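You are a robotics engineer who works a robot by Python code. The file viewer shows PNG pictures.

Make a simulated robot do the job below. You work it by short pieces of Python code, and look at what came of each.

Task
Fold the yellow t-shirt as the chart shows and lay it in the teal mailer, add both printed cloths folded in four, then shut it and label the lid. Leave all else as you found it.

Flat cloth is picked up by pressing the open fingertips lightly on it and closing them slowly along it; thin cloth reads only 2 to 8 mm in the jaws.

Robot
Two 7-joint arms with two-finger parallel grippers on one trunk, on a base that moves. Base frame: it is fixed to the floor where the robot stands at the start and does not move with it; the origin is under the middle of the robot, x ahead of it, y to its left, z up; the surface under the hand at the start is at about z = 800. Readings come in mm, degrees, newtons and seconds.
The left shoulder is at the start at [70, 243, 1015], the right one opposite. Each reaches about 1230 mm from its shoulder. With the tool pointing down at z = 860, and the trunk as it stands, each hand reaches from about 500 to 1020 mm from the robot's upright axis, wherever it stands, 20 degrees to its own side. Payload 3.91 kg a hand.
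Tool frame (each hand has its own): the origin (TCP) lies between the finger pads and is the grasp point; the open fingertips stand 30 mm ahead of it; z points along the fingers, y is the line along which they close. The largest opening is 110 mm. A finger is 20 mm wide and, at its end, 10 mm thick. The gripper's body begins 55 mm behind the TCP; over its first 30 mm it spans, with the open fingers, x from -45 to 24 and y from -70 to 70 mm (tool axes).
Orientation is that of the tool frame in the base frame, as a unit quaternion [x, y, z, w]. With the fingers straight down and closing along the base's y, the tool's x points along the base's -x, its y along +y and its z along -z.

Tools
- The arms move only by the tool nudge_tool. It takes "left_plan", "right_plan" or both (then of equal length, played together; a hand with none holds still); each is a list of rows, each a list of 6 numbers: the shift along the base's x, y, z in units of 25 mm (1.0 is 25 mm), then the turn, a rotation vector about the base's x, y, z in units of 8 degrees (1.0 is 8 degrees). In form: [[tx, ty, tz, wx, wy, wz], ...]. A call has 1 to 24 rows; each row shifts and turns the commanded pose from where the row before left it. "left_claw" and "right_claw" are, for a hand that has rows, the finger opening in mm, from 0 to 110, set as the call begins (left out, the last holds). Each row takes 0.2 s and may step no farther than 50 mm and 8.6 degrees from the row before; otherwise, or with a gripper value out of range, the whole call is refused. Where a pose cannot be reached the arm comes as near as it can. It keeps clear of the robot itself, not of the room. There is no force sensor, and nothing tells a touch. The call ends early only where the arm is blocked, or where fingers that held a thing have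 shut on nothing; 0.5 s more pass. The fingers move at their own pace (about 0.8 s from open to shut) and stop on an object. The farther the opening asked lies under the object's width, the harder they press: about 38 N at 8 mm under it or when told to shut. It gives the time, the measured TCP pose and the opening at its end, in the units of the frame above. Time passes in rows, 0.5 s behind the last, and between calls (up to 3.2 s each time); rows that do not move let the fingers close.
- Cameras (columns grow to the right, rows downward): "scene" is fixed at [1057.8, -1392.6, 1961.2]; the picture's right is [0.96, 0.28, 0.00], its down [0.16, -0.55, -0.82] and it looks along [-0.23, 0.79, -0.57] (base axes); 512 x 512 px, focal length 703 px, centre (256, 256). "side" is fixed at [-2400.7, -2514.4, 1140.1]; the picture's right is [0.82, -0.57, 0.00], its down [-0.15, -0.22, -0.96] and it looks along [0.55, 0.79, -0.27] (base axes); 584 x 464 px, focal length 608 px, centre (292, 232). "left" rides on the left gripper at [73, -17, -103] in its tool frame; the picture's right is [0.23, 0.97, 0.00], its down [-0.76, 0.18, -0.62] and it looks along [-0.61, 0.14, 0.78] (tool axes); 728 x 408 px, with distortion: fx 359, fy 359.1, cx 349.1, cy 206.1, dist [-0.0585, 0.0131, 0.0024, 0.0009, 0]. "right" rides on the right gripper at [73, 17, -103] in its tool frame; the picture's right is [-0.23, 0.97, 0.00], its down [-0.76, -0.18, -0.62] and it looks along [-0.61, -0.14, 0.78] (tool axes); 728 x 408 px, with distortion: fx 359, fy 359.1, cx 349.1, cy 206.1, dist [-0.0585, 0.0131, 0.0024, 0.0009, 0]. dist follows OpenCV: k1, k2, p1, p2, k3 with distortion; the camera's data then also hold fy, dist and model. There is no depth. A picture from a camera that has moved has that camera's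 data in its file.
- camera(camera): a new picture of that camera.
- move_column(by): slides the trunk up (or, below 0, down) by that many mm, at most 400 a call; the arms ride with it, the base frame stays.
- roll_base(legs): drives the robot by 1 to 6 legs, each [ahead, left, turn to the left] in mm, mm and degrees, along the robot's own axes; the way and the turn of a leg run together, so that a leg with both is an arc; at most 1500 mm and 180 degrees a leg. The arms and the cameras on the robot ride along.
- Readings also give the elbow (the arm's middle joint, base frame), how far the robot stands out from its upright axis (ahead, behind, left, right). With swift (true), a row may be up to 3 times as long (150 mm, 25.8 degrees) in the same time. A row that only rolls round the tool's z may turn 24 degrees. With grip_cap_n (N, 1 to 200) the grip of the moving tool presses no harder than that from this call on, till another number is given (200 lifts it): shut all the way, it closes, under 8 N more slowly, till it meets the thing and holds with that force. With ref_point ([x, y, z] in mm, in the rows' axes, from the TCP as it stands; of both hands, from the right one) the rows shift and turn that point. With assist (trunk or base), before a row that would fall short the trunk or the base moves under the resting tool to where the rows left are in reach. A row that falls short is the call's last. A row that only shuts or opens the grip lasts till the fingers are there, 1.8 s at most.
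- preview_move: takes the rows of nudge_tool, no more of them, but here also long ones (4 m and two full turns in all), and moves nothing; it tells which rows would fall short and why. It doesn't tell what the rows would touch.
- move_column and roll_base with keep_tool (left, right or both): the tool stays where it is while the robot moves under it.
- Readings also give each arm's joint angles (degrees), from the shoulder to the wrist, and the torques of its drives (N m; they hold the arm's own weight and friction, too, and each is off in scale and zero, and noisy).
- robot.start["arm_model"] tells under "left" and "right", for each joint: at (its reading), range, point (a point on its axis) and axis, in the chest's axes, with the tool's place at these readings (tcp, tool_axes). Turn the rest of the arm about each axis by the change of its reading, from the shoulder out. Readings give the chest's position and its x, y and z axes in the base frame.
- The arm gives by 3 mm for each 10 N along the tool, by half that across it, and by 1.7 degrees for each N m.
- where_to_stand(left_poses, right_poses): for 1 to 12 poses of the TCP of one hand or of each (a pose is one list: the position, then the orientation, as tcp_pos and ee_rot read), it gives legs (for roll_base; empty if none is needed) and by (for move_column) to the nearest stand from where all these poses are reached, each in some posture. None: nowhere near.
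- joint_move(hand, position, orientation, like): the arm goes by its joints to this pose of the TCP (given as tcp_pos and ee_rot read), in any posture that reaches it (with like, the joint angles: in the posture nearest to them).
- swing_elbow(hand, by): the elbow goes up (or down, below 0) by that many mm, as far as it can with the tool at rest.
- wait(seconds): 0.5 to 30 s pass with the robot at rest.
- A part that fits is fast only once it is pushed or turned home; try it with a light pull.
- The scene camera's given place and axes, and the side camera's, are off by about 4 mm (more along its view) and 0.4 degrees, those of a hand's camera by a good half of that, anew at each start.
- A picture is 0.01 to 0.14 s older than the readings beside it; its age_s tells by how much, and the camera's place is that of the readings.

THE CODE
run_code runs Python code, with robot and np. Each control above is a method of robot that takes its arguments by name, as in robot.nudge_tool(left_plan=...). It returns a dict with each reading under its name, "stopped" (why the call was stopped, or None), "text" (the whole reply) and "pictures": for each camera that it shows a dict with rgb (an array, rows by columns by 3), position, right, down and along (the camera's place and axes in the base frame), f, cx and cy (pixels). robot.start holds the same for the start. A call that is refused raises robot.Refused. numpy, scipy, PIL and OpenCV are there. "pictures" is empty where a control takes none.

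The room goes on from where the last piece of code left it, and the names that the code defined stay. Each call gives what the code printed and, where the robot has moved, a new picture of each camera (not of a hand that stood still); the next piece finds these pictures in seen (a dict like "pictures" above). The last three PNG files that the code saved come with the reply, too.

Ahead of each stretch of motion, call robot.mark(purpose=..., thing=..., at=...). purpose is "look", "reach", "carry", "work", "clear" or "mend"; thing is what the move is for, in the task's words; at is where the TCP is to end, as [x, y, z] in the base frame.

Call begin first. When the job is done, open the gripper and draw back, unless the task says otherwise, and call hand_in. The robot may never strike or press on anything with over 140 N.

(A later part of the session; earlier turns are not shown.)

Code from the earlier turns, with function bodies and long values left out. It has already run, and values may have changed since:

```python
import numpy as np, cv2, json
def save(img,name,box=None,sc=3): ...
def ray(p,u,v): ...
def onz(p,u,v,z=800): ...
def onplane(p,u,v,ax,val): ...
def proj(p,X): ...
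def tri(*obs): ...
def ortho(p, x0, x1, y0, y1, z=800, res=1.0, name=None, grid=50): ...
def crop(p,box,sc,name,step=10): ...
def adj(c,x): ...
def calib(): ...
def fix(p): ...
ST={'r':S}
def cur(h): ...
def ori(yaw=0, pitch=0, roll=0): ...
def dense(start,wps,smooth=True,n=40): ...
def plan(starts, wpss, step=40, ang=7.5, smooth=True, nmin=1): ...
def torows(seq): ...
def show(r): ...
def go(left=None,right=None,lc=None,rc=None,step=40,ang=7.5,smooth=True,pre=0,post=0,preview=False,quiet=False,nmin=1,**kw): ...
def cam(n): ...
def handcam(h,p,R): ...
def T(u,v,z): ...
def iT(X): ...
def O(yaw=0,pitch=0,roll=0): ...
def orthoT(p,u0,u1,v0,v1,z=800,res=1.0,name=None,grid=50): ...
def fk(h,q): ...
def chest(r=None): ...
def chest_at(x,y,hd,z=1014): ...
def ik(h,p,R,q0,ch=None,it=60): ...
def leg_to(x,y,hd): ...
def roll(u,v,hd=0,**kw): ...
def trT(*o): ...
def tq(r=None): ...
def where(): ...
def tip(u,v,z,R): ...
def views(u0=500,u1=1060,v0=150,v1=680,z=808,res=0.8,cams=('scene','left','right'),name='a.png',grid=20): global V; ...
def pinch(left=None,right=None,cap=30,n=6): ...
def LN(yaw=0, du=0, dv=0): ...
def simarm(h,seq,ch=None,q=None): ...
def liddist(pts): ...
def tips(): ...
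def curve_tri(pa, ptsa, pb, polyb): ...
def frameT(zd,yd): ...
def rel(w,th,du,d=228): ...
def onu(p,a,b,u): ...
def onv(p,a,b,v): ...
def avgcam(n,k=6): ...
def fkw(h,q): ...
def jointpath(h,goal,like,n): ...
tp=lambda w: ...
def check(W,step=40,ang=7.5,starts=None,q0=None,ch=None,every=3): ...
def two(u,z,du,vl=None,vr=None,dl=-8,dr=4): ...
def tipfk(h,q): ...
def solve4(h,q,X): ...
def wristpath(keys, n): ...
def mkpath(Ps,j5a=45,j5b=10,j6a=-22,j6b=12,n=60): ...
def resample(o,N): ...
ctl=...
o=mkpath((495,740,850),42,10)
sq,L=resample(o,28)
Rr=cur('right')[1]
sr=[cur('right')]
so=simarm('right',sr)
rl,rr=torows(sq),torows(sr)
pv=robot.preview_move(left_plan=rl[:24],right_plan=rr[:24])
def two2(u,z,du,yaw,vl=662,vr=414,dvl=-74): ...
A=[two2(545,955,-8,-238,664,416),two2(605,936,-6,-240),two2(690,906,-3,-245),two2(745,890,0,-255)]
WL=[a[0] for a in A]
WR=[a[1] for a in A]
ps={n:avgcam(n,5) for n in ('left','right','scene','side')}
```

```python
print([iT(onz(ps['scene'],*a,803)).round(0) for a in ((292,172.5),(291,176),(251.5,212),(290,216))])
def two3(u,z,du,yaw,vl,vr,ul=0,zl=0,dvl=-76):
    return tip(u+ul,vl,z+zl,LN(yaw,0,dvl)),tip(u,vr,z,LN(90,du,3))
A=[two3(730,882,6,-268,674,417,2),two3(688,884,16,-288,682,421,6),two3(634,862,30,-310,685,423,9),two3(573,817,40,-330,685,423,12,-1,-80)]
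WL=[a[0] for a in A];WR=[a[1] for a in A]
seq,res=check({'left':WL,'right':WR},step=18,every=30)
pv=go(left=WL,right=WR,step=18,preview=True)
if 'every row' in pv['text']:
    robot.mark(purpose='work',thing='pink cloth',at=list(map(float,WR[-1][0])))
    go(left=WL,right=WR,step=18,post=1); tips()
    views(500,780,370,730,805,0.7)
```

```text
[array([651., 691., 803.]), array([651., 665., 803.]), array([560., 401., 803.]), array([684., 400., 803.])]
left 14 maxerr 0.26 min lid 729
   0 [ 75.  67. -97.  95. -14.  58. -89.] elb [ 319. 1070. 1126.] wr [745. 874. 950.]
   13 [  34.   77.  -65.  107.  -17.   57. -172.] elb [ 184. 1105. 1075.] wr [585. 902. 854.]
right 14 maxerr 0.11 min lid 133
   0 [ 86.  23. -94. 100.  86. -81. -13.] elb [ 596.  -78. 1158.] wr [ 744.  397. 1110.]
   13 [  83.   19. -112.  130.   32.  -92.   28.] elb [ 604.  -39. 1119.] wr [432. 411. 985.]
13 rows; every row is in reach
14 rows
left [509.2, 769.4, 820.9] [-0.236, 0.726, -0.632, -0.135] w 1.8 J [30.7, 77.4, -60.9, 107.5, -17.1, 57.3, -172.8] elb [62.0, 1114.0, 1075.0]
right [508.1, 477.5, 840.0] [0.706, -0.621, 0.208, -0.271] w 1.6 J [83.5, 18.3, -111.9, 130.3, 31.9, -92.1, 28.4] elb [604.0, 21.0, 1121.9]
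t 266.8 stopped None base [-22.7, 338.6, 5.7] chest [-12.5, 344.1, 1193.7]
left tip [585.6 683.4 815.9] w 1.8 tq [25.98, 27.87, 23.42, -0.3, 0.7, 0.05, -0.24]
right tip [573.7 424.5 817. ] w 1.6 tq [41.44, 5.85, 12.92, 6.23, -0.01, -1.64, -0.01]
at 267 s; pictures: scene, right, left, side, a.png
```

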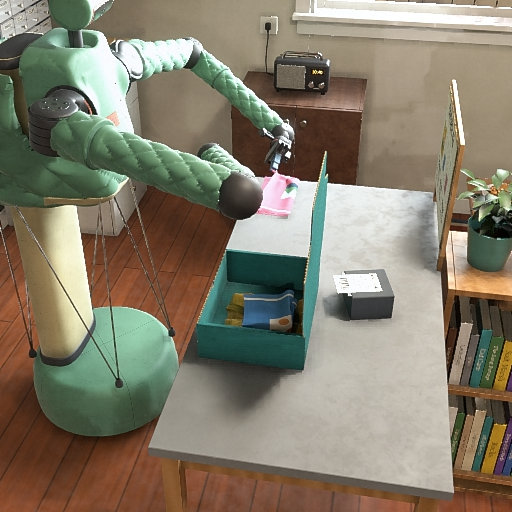

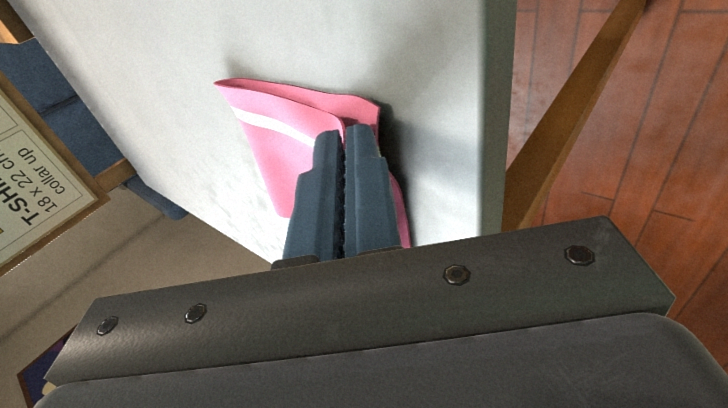

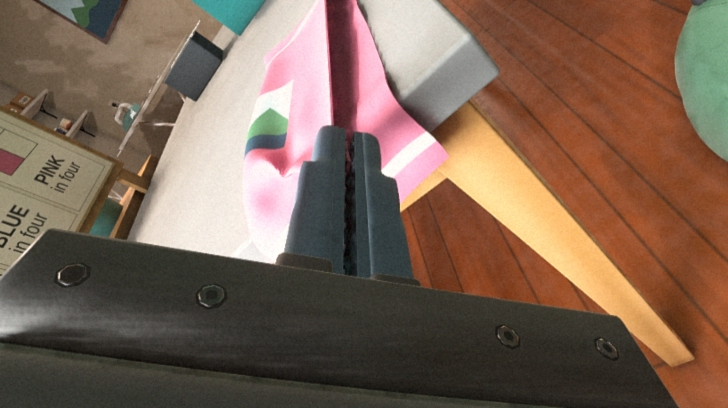

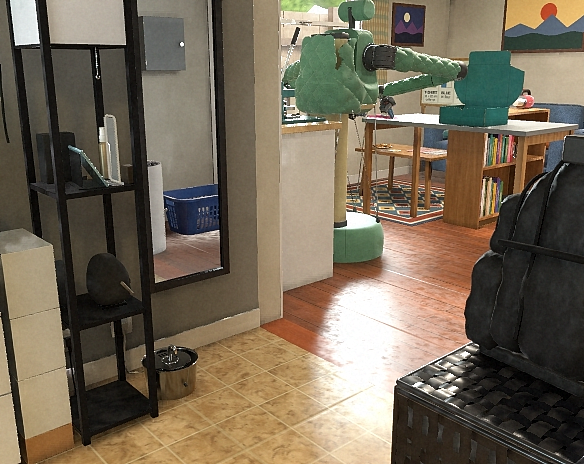

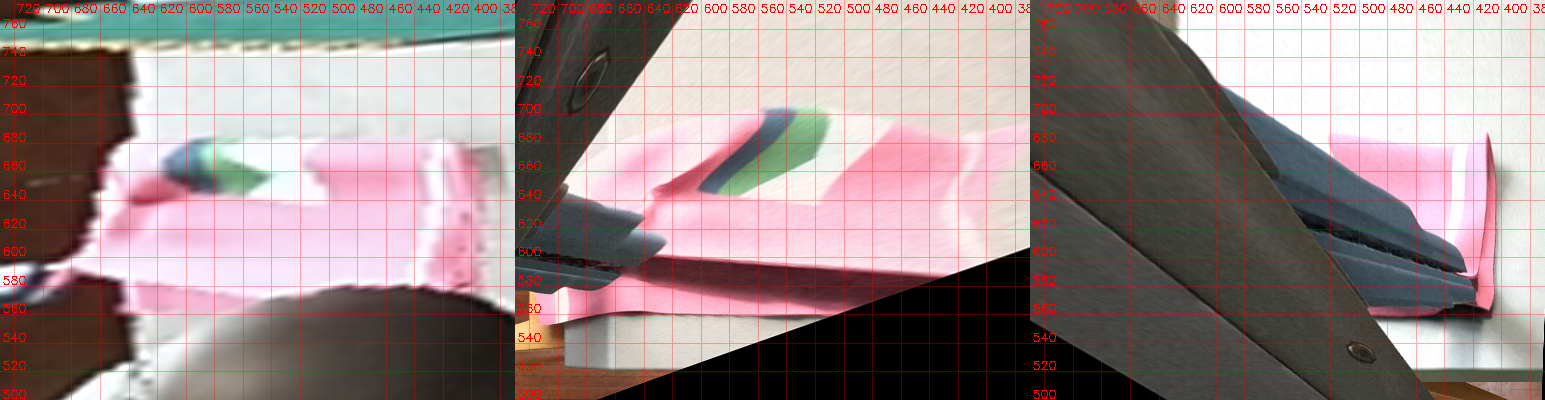

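```python
Rl=cur('left')[1];Rr=cur('right')[1]
robot.mark(purpose='clear',thing='pink cloth',at=list(map(float,tip(545,420,880,Rr)[0])))
go(left=[tip(576,685,811,LN(-326,0,-84))],right=[tip(573,424,816.5,Rr)],quiet=True)
go(left=[tip(580,715,806,LN(-318,0,-88)),tip(612,760,790,LN(-310,0,-98))],right=[tip(553,424,824,Rr),tip(560,410,890,LN(90,22,3))],lc=18,rc=17,step=22,pre=2,grip_cap_n=200); tips()
views(500,780,370,730,805,0.7)
```

```text
7 rows
left [526.9, 851.4, 785.1] [0.312, -0.58, 0.698, 0.281] w 17.8 J [27.6, 72.1, -60.6, 91.2, -2.4, 77.1, -163.6] elb [78.0, 1100.0, 1029.0]
right [503.2, 461.2, 917.6] [0.73, -0.655, 0.111, -0.158] w 16.6 J [87.2, 23.5, -100.3, 131.6, 58.2, -88.1, 20.3] elb [599.0, -25.0, 1163.0]
t 269.6 stopped None base [-22.7, 338.6, 5.7] chest [-12.0, 343.6, 1193.9]
left tip [611.9 763.  789.1] w 17.8 tq [26.72, 27.21, 21.81, 2.45, 0.88, 0.47, -0.29]
right tip [559.2 408.4 889.8] w 16.6 tq [41.78, 1.44, 15.94, 4.02, -0.67, -0.33, 0.07]
at 270 s; pictures: scene, right, left, side, a.png
```

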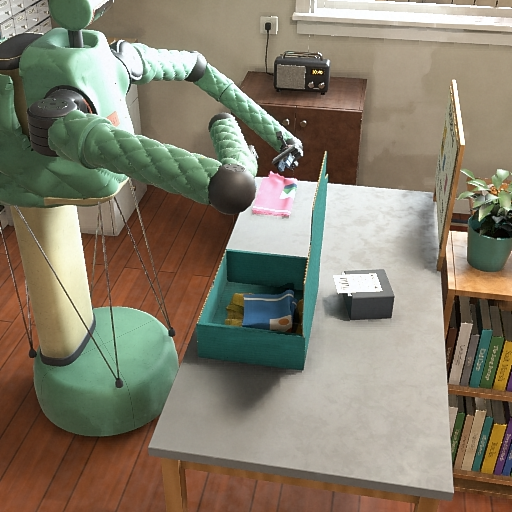

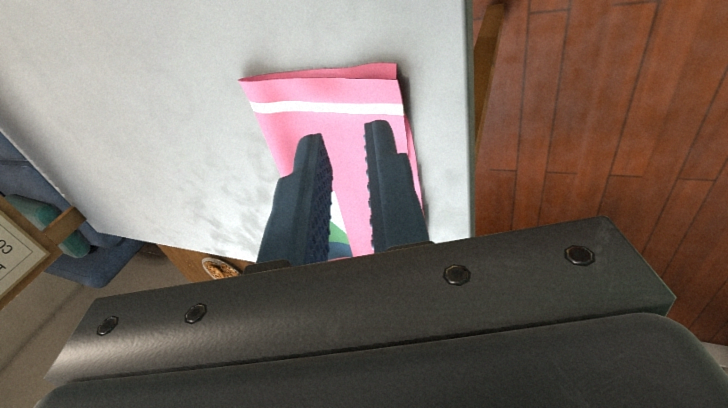

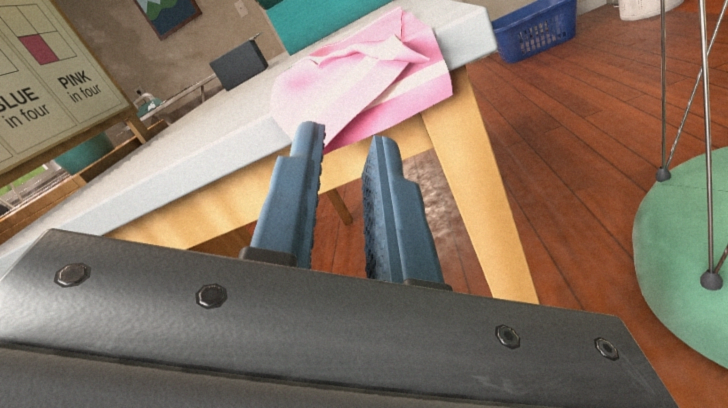

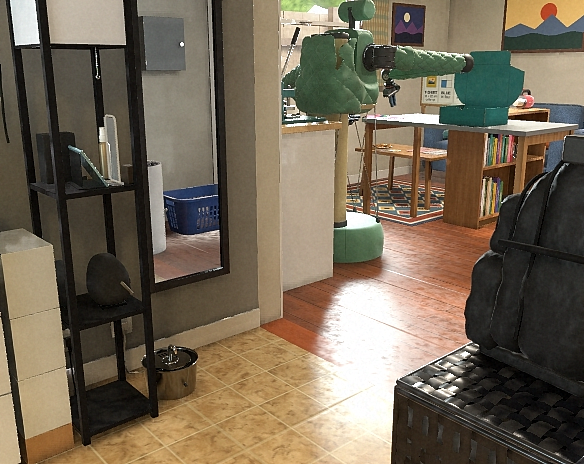

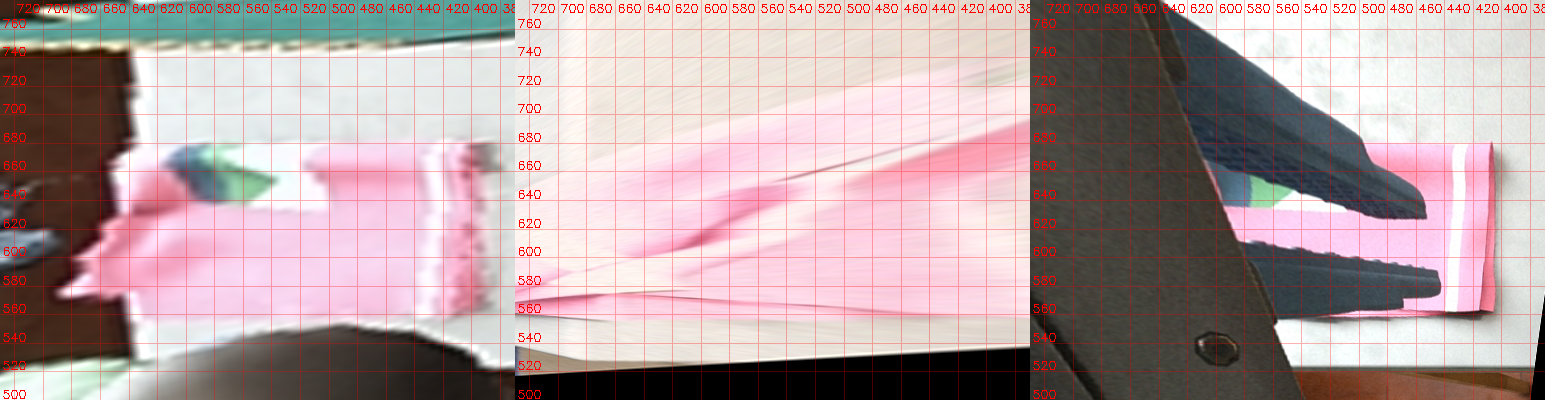

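```python
ps={n:avgcam(n,5) for n in ('left','right','scene','side')}
crop(ps['left'],(250,0,480,170),5,'a.png'); crop(ps['scene'],(240,160,320,225),13,'b.png')
```

```text
a.png box (250, 0, 480, 170) scale 5
b.png box (240, 160, 320, 225) scale 13
at 270 s; pictures: a.png, b.png
```

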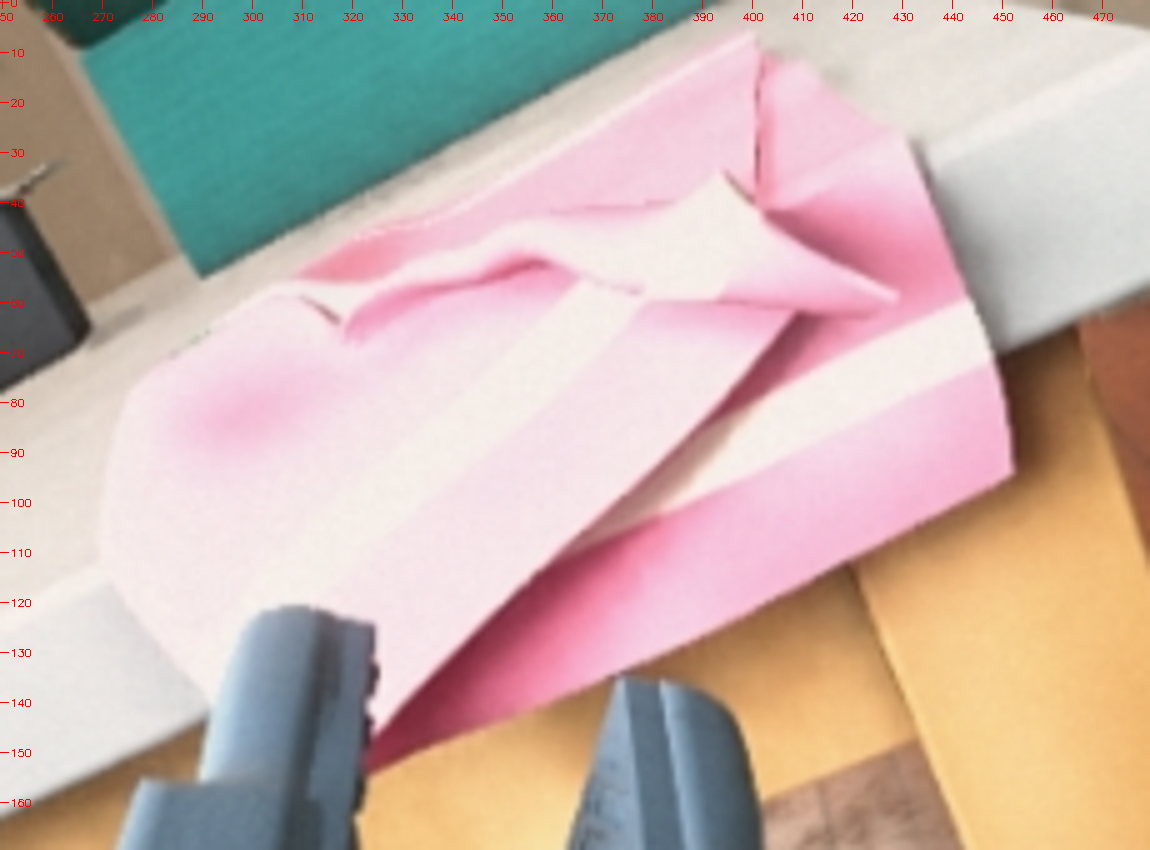

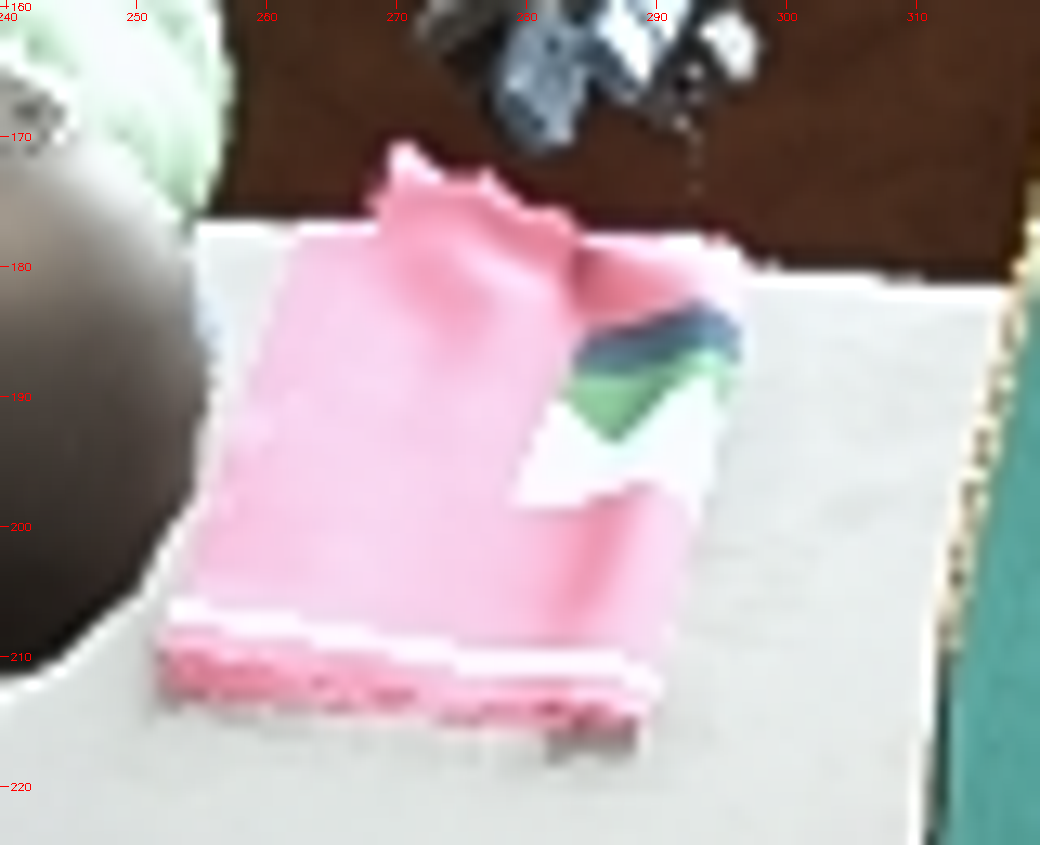

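```python
for a in ((429,59),(395,35),(357,47),(318,63),(305,57)):
    for b in ((270.5,170.5),(277,172.8),(282.5,176),(284,179),(268,175)):
        X,e=trT((ps['left'],*a),(ps['scene'],*b))
        if max(e)<3: print(a,b,X.round(0),np.round(e,1))
for a in ((452,94),(444,60),(431,27),(322,155),(409,63),(360,110),(290,140),(270,110)):
    print(a,[onv(ps['left'],*a,v).round(0) for v in (650,665,680)])
```

```text
(429, 59) (268, 175) [566. 680. 791.] [1.7 1.7]
(395, 35) (270.5, 170.5) [577. 676. 812.] [0.1 0.1]
(395, 35) (268, 175) [575. 646. 809.] [2.1 2.1]
(357, 47) (277, 172.8) [602. 660. 814.] [0.5 0.5]
(318, 63) (284, 179) [634. 622. 812.] [1.9 1.9]
(452, 94) [array([556., 650., 757.]), array([557., 665., 762.]), array([559., 680., 767.])]
(444, 60) [array([554., 650., 781.]), array([555., 665., 784.]), array([556., 680., 787.])]
(431, 27) [array([554., 650., 803.]), array([556., 665., 805.]), array([557., 680., 807.])]
(322, 155) [array([660., 650., 754.]), array([655., 665., 759.]), array([650., 680., 764.])]
(409, 63) [array([575., 650., 789.]), array([575., 665., 791.]), array([575., 680., 794.])]
(360, 110) [array([619., 650., 774.]), array([616., 665., 777.]), array([614., 680., 781.])]
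(290, 140) [array([676., 650., 775.]), array([671., 665., 779.]), array([665., 680., 783.])]
(270, 110) [array([678., 650., 802.]), array([672., 665., 804.]), array([666., 680., 806.])]
at 270 s; pictures: none, as the robot has not moved
```

```python
Rv=LN(90,0,0)
WR=[tip(605,438,845,LN(90,6,1)),tip(621,446,812,Rv),tip(621,446,800.8,Rv),tip(621,432,800.8,Rv),tip(621,418,800.8,Rv)]
WL=[tip(614,765,795,LN(-265,0,-92)),tip(617,762,800,LN(-235,0,-89)),tip(618,760,800,LN(-212,0,-87)),tip(620,755,800,LN(-196,0,-86)),tip(620,750,800,LN(-180,0,-86))]
seq,res=check({'left':WL,'right':WR},step=25,ang=8,every=30)
robot.mark(purpose='mend',thing='pink cloth',at=list(map(float,WR[-1][0])))
go(left=WL,right=WR,step=25,ang=8,lc=72,rc=30,post=1,smooth=True); tips()
ps={n:avgcam(n,5) for n in ('left','right','scene')}
crop(ps['left'],(200,0,480,200),4,'a.png'); crop(ps['scene'],(240,160,320,225),13,'b.png')
```

```text
left 18 maxerr 0.07 min lid 847
   0 [  28.   71.  -61.   90.   -3.   77. -163.] elb [ 196. 1087. 1020.] wr [610. 981. 760.]
   17 [ 47.  75. -80.  95.  -6.  69. -32.] elb [ 214. 1099. 1079.] wr [620. 969. 815.]
right 18 maxerr 0.11 min lid 196
   0 [  87.   24. -100.  131.   58.  -87.   19.] elb [ 593.  -84. 1163.] wr [ 476.  398. 1093.]
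   17 [ 81.  23. -99. 112.  77. -81.   1.] elb [ 590.  -74. 1108.] wr [ 621.  418. 1021.]
18 rows
left [536.9, 839.4, 801.3] [0.729, 0.038, 0.036, 0.682] w 72.4 J [45.8, 76.0, -79.0, 95.7, -6.5, 68.3, -31.8] elb [94.0, 1113.0, 1084.0]
right [574.5, 480.3, 832.4] [0.742, -0.67, 0.003, 0.0] w 29.6 J [80.9, 22.7, -99.1, 112.7, 76.6, -81.9, 1.9] elb [595.0, -17.0, 1108.0]
t 273.6 stopped None base [-22.7, 338.6, 5.7] chest [-11.9, 344.2, 1193.9]
left tip [620.4 749.8 799.3] w 72.4 tq [28.37, 21.5, 22.09, 1.62, 0.76, 0.51, -0.28]
right tip [620.9 418.6 802.4] w 29.6 tq [44.94, 3.09, 15.89, 4.37, -0.28, -0.47, 0.05]
a.png box (200, 0, 480, 200) scale 4
b.png box (240, 160, 320, 225) scale 13
at 274 s; pictures: scene, right, left, side, a.png, b.png
```

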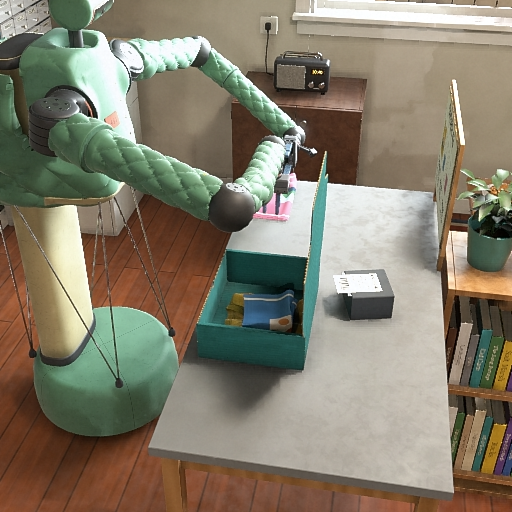

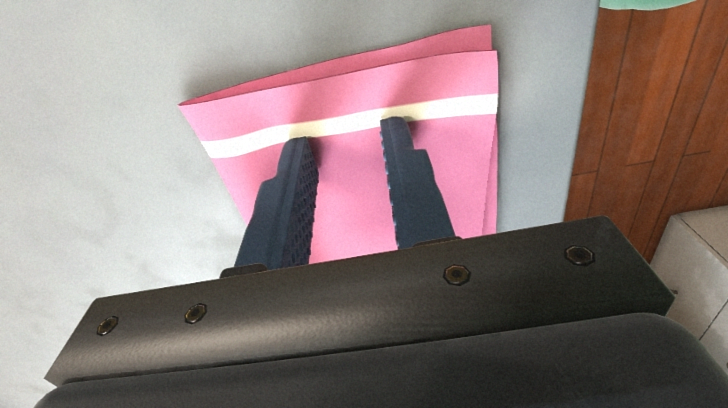

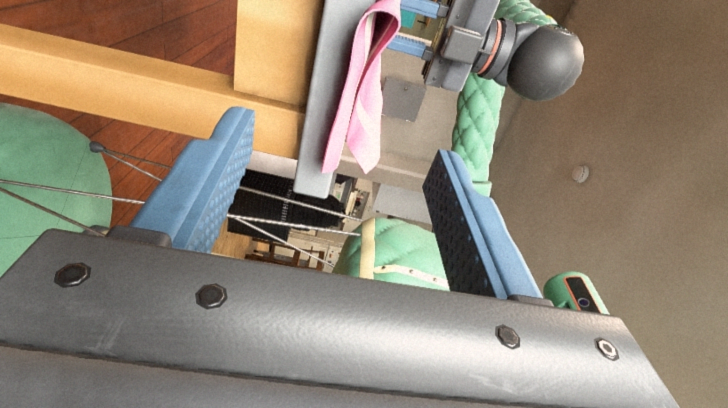

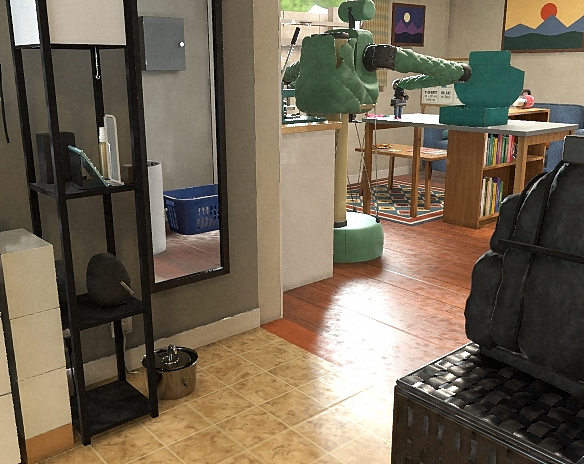

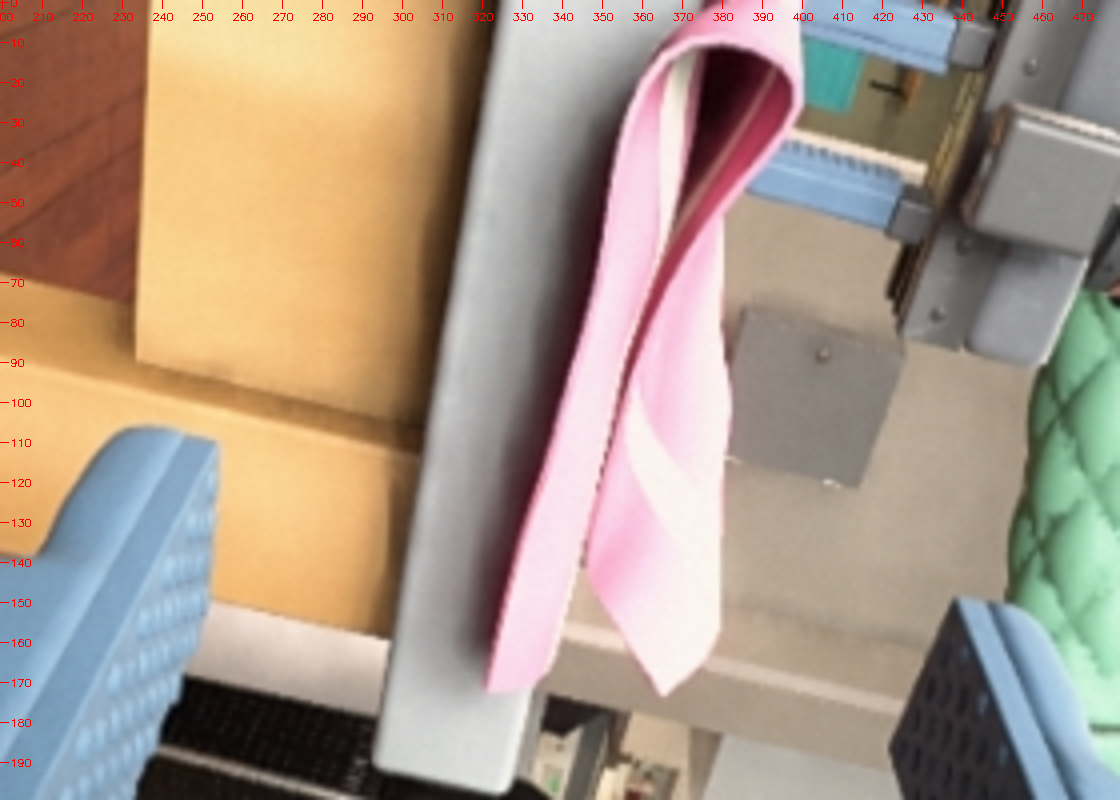

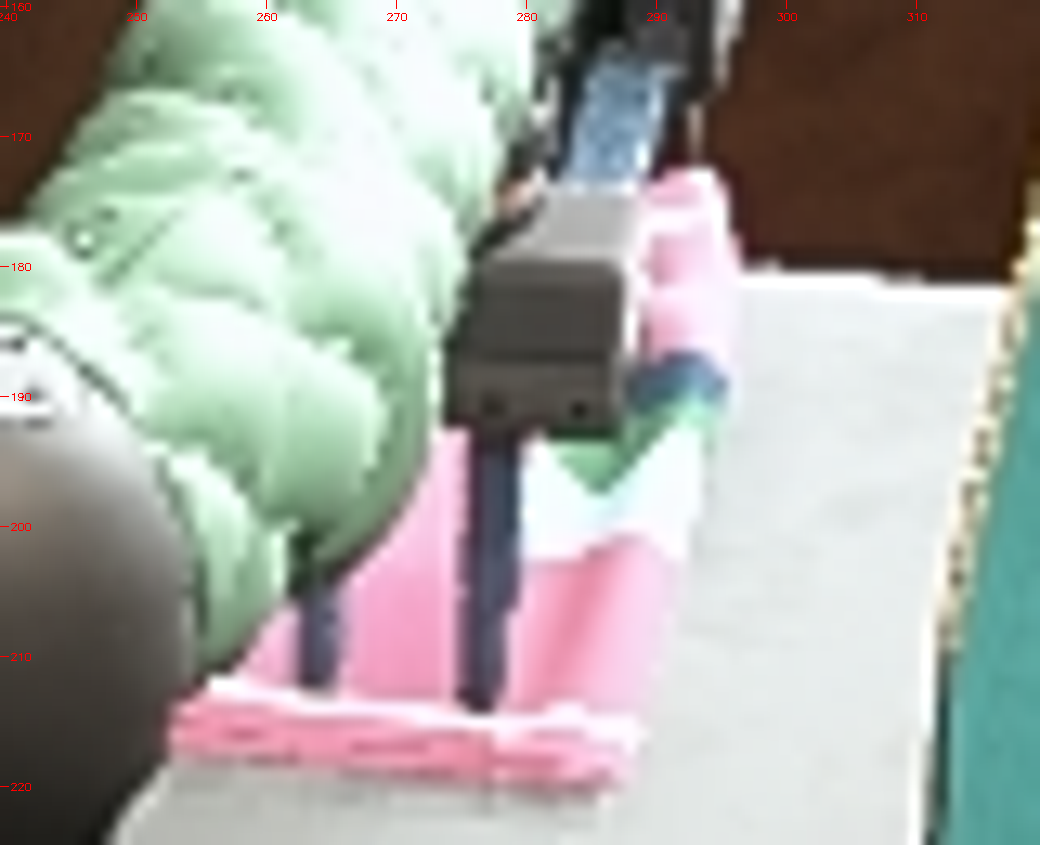

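```python
print(trT((ps['left'],392,16),(ps['scene'],293,172.6)))
for a in ((321,172),(340,110),(350,60),(360,90),(347,142),(365,173),(378,11)):
    print(a,[onv(ps['left'],*a,v).round(0) for v in (660,670,680)])
print('table edge',[onv(ps['left'],*a,649).round(0) for a in ((326,196),(338,160),(376,0))])
for a in ((178,105),(490,25),(497,52)): print(iT(onz(ps['right'],*a,804)).round(0))
```

```text
(array([659. , 675.3, 809.4]), [3.5, 3.5])
(321, 172) [array([547., 660., 789.]), array([553., 670., 789.]), array([560., 680., 789.])]
(340, 110) [array([597., 660., 793.]), array([602., 670., 792.]), array([606., 680., 792.])]
(350, 60) [array([630., 660., 792.]), array([633., 670., 792.]), array([636., 680., 791.])]
(360, 90) [array([614., 660., 802.]), array([617., 670., 801.]), array([621., 680., 801.])]
(347, 142) [array([576., 660., 802.]), array([581., 670., 802.]), array([586., 680., 801.])]
(365, 173) [array([555., 660., 821.]), array([561., 670., 819.]), array([567., 680., 818.])]
(378, 11) [array([660., 660., 801.]), array([662., 670., 800.]), array([663., 680., 800.])]
table edge [array([518., 649., 797.]), array([554., 649., 800.]), array([664., 649., 798.])]
[681. 383. 804.]
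[564. 381. 804.]
[561. 391. 804.]
at 274 s; pictures: none, as the robot has not moved
```

```python
Rc=LN(-180,0,-86)
WL=[tip(618,735,800,Rc),tip(615,695,800,Rc),tip(613,654.5,800,Rc)]
WR=[tip(620,416,850,Rv),tip(610,350,960,LN(90,0,4)),tip(600,230,1030,LN(90,0,8))]
seq,res=check({'left':WL,'right':WR},step=40,every=30)
robot.mark(purpose='reach',thing='pink cloth',at=list(map(float,WL[-1][0])))
go(left=WL,right=WR,step=40,lc=46); tips()
ps={n:avgcam(n,3) for n in ('left','scene')}
crop(ps['left'],(200,0,520,260),3,'a.png'); crop(ps['scene'],(240,150,320,225),12,'b.png')
```

```text
left 9 maxerr 0.15 min lid 756
   0 [ 46.  75. -79.  95.  -7.  69. -31.] elb [ 214. 1100. 1076.] wr [620. 969. 814.]
   8 [ 46.  72. -80. 102.  -8.  58. -30.] elb [ 232. 1090. 1058.] wr [613. 874. 815.]
right 9 maxerr 0.08 min lid 199
   0 [ 81.  23. -99. 112.  77. -81.   1.] elb [ 590.  -73. 1107.] wr [ 620.  419. 1022.]
   8 [ 91.  49. -85. 128.  96. -86. -11.] elb [ 467. -282. 1211.] wr [ 600.  199. 1248.]
8 rows
left [539.0, 743.9, 803.0] [0.732, 0.037, 0.036, 0.679] w 46.4 J [47.3, 73.2, -81.2, 103.2, -7.2, 57.9, -31.3] elb [115.0, 1106.0, 1069.0]
right [573.7, 284.4, 1058.3] [0.742, -0.667, -0.054, -0.046] w 29.6 J [91.4, 48.9, -84.4, 128.5, 96.1, -86.6, -10.4] elb [494.0, -237.0, 1208.0]
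t 275.6 stopped None base [-22.7, 338.6, 5.7] chest [-12.6, 340.4, 1194.2]
left tip [612.6 654.6 800.8] w 46.4 tq [29.9, 18.23, 22.84, 3.86, 0.86, 0.54, -0.29]
right tip [ 599.8  228.2 1028.6] w 29.6 tq [39.23, -0.26, 16.69, 0.37, -0.14, -0.03, 0.03]
a.png box (200, 0, 520, 260) scale 3
b.png box (240, 150, 320, 225) scale 12
at 276 s; pictures: scene, right, left, side, a.png, b.png
```

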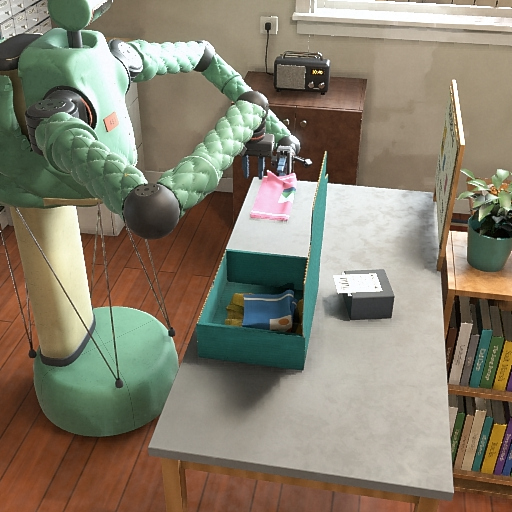

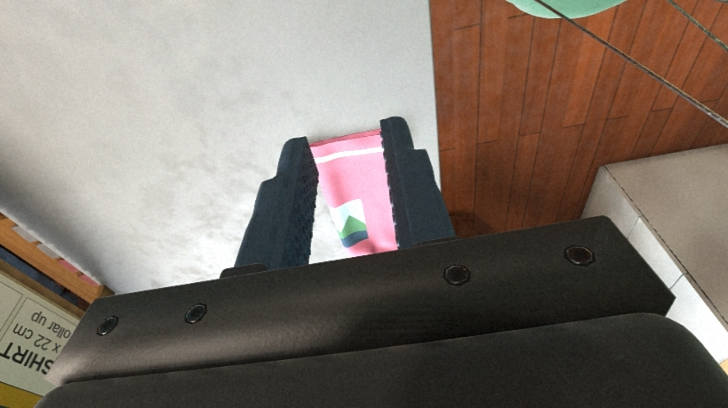

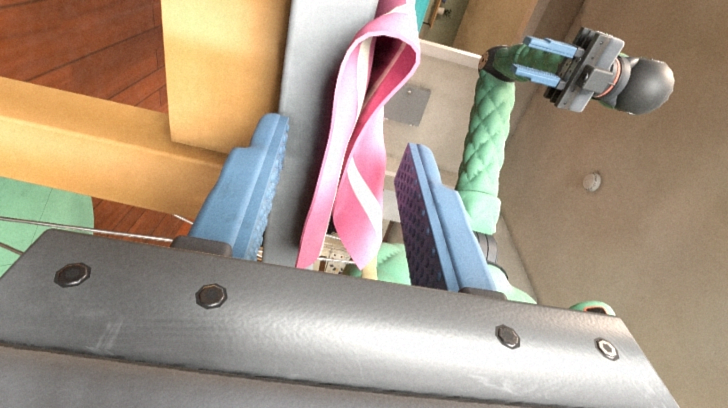

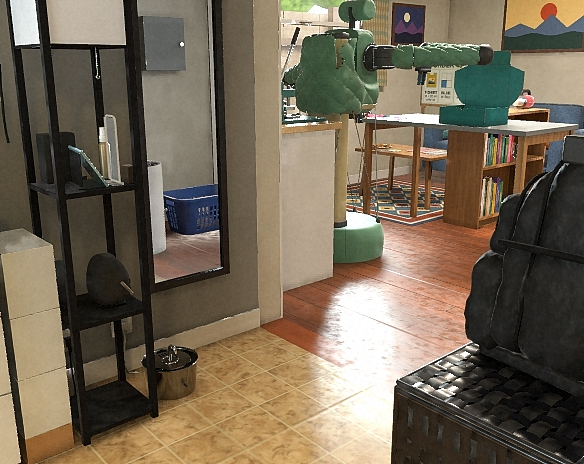

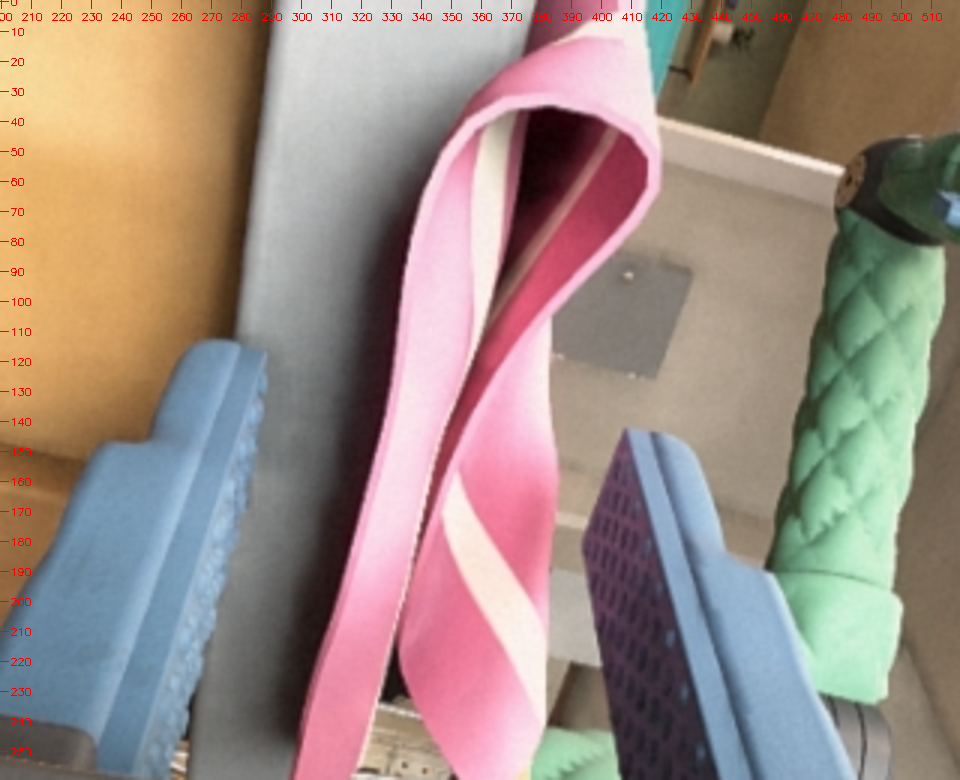

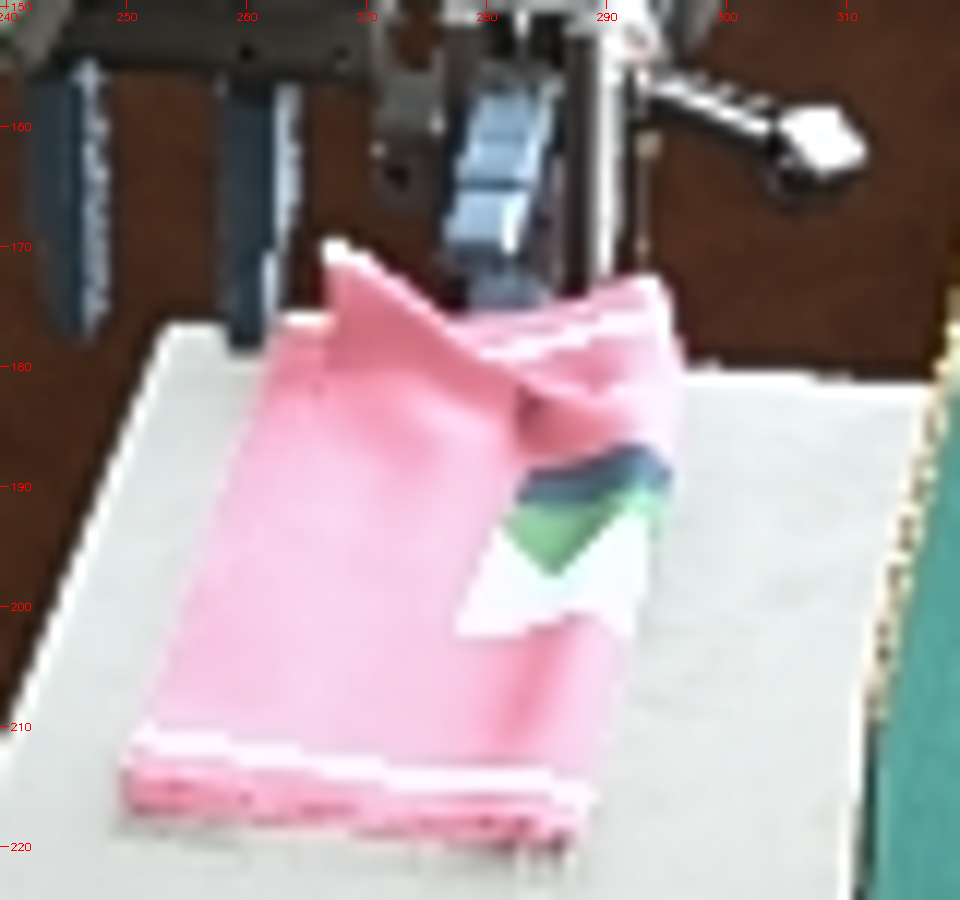

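```python
curve_tri(ps['left'],[(415,63),(400,85),(380,110),(365,130),(352,150),(343,175),(333,212)],ps['scene'],[(294.5,173),(291,173),(287,174.3),(283,175.3),(278,176),(272,176.3)])
P_,R_=cur('left');M=R_.as_matrix()
for x in(-10,0,10,20,30):
    print(x,[ (z,proj(ps['left'],P_+M@np.array([x,0,z])).round(0).tolist()) for z in (30,20,10)])
for a in ((415,63),(400,85),(380,110),(365,130),(352,150),(343,175),(333,212)):
    print(a,[onv(ps['left'],*a,v).round(0) for v in (655,665,675)])
```

```text
(415, 63) [656.  669.  813.2] [0.1, 0.1]
(400, 85) [649.3 673.6 810.1] [0.0, 0.0]
(380, 110) [637.8 669.2 806.8] [0.0, 0.0]
(365, 130) [628.6 668.2 803.7] [0.0, 0.0]
(352, 150) [618.2 666.1 801.2] [0.0, 0.0]
(343, 175) [602.4 660.1 800.6] [0.1, 0.1]
(333, 212) [583.9 661.6 798.9] [1.8, 1.8]
-10 [(30, [[344.0, 168.0]]), (20, [[344.0, 181.0]]), (10, [[344.0, 195.0]])]
0 [(30, [[350.0, 148.0]]), (20, [[350.0, 161.0]]), (10, [[350.0, 174.0]])]
10 [(30, [[355.0, 127.0]]), (20, [[356.0, 139.0]]), (10, [[356.0, 152.0]])]
20 [(30, [[361.0, 104.0]]), (20, [[362.0, 115.0]]), (10, [[363.0, 127.0]])]
30 [(30, [[368.0, 79.0]]), (20, [[369.0, 89.0]]), (10, [[371.0, 100.0]])]
(415, 63) [array([652., 655., 816.]), array([655., 665., 814.]), array([657., 675., 812.])]
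(400, 85) [array([643., 655., 813.]), array([647., 665., 811.]), array([650., 675., 810.])]
(380, 110) [array([632., 655., 808.]), array([636., 665., 807.]), array([640., 675., 806.])]
(365, 130) [array([622., 655., 805.]), array([627., 665., 804.]), array([632., 675., 803.])]
(352, 150) [array([612., 655., 802.]), array([618., 665., 801.]), array([623., 675., 801.])]
(343, 175) [array([599., 655., 801.]), array([605., 665., 800.]), array([612., 675., 800.])]
(333, 212) [array([577., 655., 801.]), array([585., 665., 800.]), array([593., 675., 800.])]
at 276 s; pictures: none, as the robot has not moved
```

```python
g=tip(621,653.5,802,Rc)
robot.mark(purpose='reach',thing='pink cloth',at=list(map(float,g[0])))
go(left=[g],lc=0,grip_cap_n=30,nmin=1,post=5); tips()
ps={n:avgcam(n,3) for n in ('left','scene')}
crop(ps['left'],(200,0,520,260),3,'a.png'); crop(ps['scene'],(240,150,320,225),12,'b.png')
```

```text
6 rows
left [547.0, 745.3, 803.6] [0.731, 0.038, 0.031, 0.681] w 2.4 J [47.7, 72.6, -81.0, 102.4, -7.5, 58.5, -30.0] elb [120.0, 1105.0, 1067.0]
right [574.1, 285.3, 1058.0] [0.742, -0.667, -0.053, -0.045] w 29.6 J [91.4, 49.0, -84.4, 128.5, 96.1, -86.6, -10.5] elb [494.0, -238.0, 1208.0]
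t 277.2 stopped None base [-22.7, 338.6, 5.7] chest [-12.0, 342.3, 1194.1]
left tip [620.5 655.2 801.5] w 2.4 tq [33.65, 15.56, 25.09, 5.72, 1.43, 0.48, -0.31]
right tip [ 600.3  228.9 1028.3] w 29.6 tq [38.32, 2.03, 16.85, 0.46, -0.21, -0.02, 0.01]
a.png box (200, 0, 520, 260) scale 3
b.png box (240, 150, 320, 225) scale 12
at 277 s; pictures: scene, left, side, a.png, b.png
```

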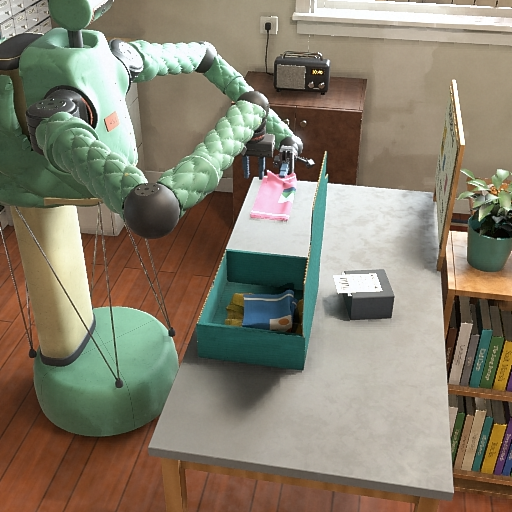

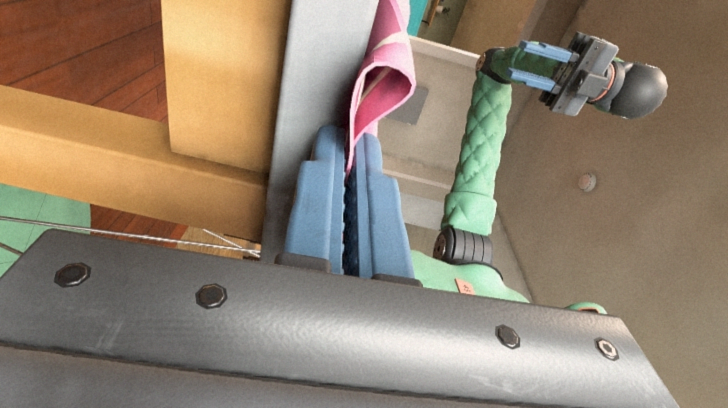

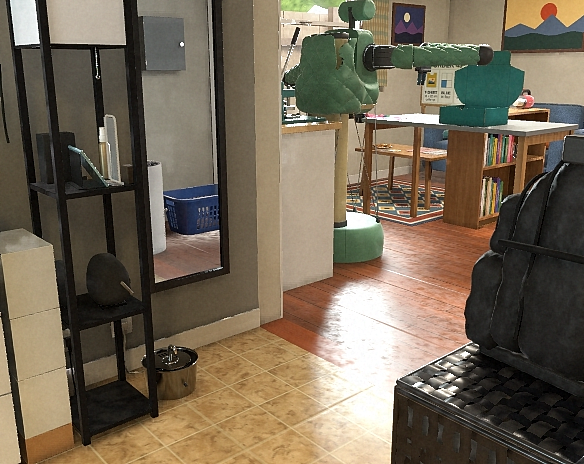

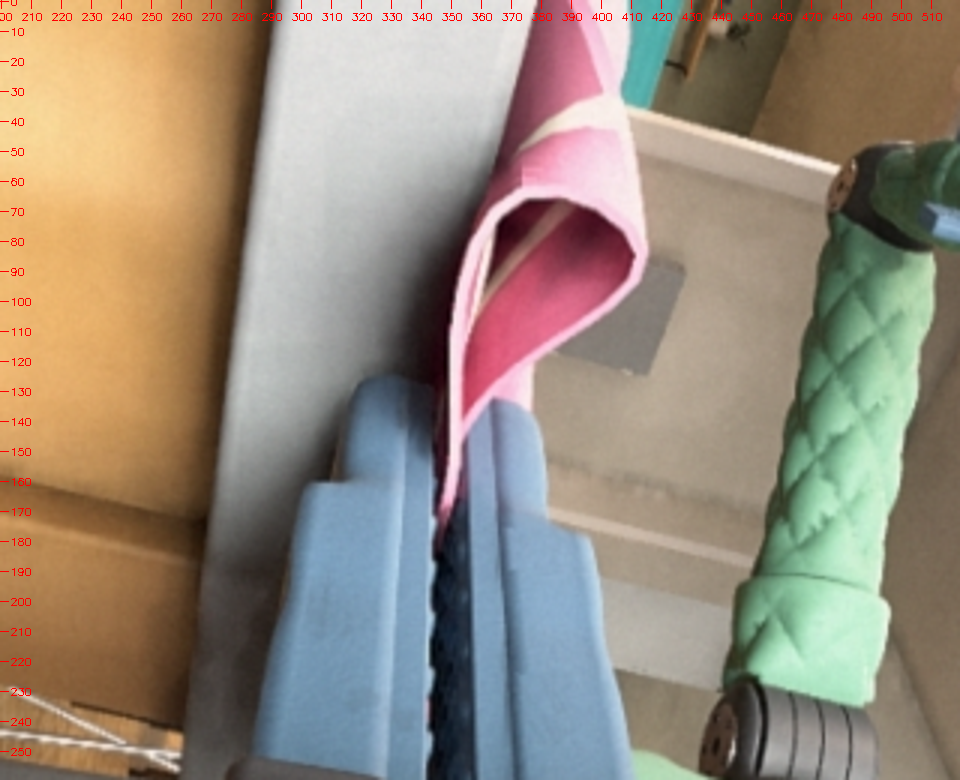

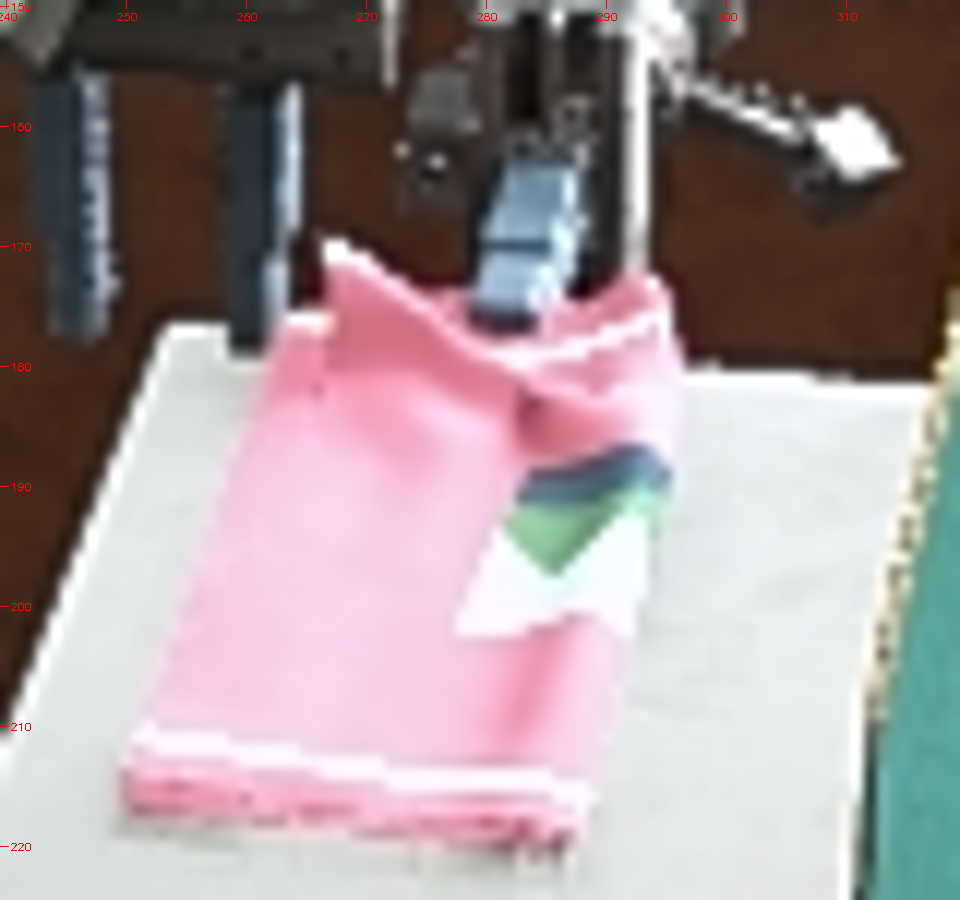

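```python
WL=[tip(621,658,815,LN(-180,0,-82)),tip(622,642,878,LN(-180,0,-60)),tip(626,570,990,LN(-180,0,-34)),tip(636,455,1105,LN(-180,0,-12)),tip(660,340,1175,LN(-180,0,-2)),tip(675,252,1195,LN(-180,0,0))]
Rp=LN(90,0,18)
WR=[tip(600,200,1035,LN(90,0,9)),tip(600,140,1045,LN(90,0,11)),tip(600,60,1050,LN(90,0,14)),tip(600,-20,1050,LN(90,0,16)),tip(600,-70,1050,Rp),tip(600,-90,1050,Rp)]
seq,res=check({'left':WL,'right':WR},step=32,every=4)
pv=go(left=WL,right=WR,step=32,preview=True)
```

```text
left 23 maxerr 0.12 min lid 318
   0 [ 48.  72. -81. 101.  -8.  59. -30.] elb [ 239. 1087. 1060.] wr [622. 875. 817.]
   4 [ 65.  77. -86. 114. -40.  49.   5.] elb [ 226. 1104. 1130.] wr [622. 833. 987.]
   8 [ 82.  72. -86. 123. -68.  59.  44.] elb [ 285. 1087. 1166.] wr [ 625.  720. 1145.]
   12 [ 94.  59. -86. 125. -75.  75.  65.] elb [ 396. 1027. 1217.] wr [ 630.  588. 1264.]
   16 [103.  43. -87. 119. -74.  88.  77.] elb [ 496.  924. 1288.] wr [ 643.  450. 1351.]
   20 [107.  28. -87. 108. -72.  94.  82.] elb [ 557.  802. 1345.] wr [ 665.  317. 1403.]
   22 [108.  20. -88. 102. -71.  95.  83.] elb [ 576.  740. 1359.] wr [ 675.  252. 1415.]
right 23 maxerr 0.26 min lid 208
   0 [ 91.  49. -85. 127.  96. -86. -11.] elb [ 468. -283. 1207.] wr [ 601.  198. 1246.]
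   4 [ 91.  60. -82. 128.  99. -86. -21.] elb [ 386. -350. 1206.] wr [ 600.   99. 1261.]
   8 [ 90.  68. -81. 128. 102. -85. -30.] elb [ 319. -389. 1202.] wr [ 600.   21. 1264.]
   12 [ 89.  75. -81. 126. 104. -85. -38.] elb [ 264. -412. 1200.] wr [ 600.  -46. 1262.]
   16 [ 88.  79. -81. 124. 106. -85. -45.] elb [ 221. -425. 1200.] wr [ 600. -103. 1261.]
   20 [ 88.  82. -80. 121. 108. -85. -50.] elb [ 193. -431. 1200.] wr [ 600. -146. 1259.]
   22 [ 88.  83. -80. 121. 108. -85. -52.] elb [ 186. -433. 1200.] wr [ 600. -158. 1259.]
22 rows; every row is in reach
at 277 s; pictures: scene, side
```

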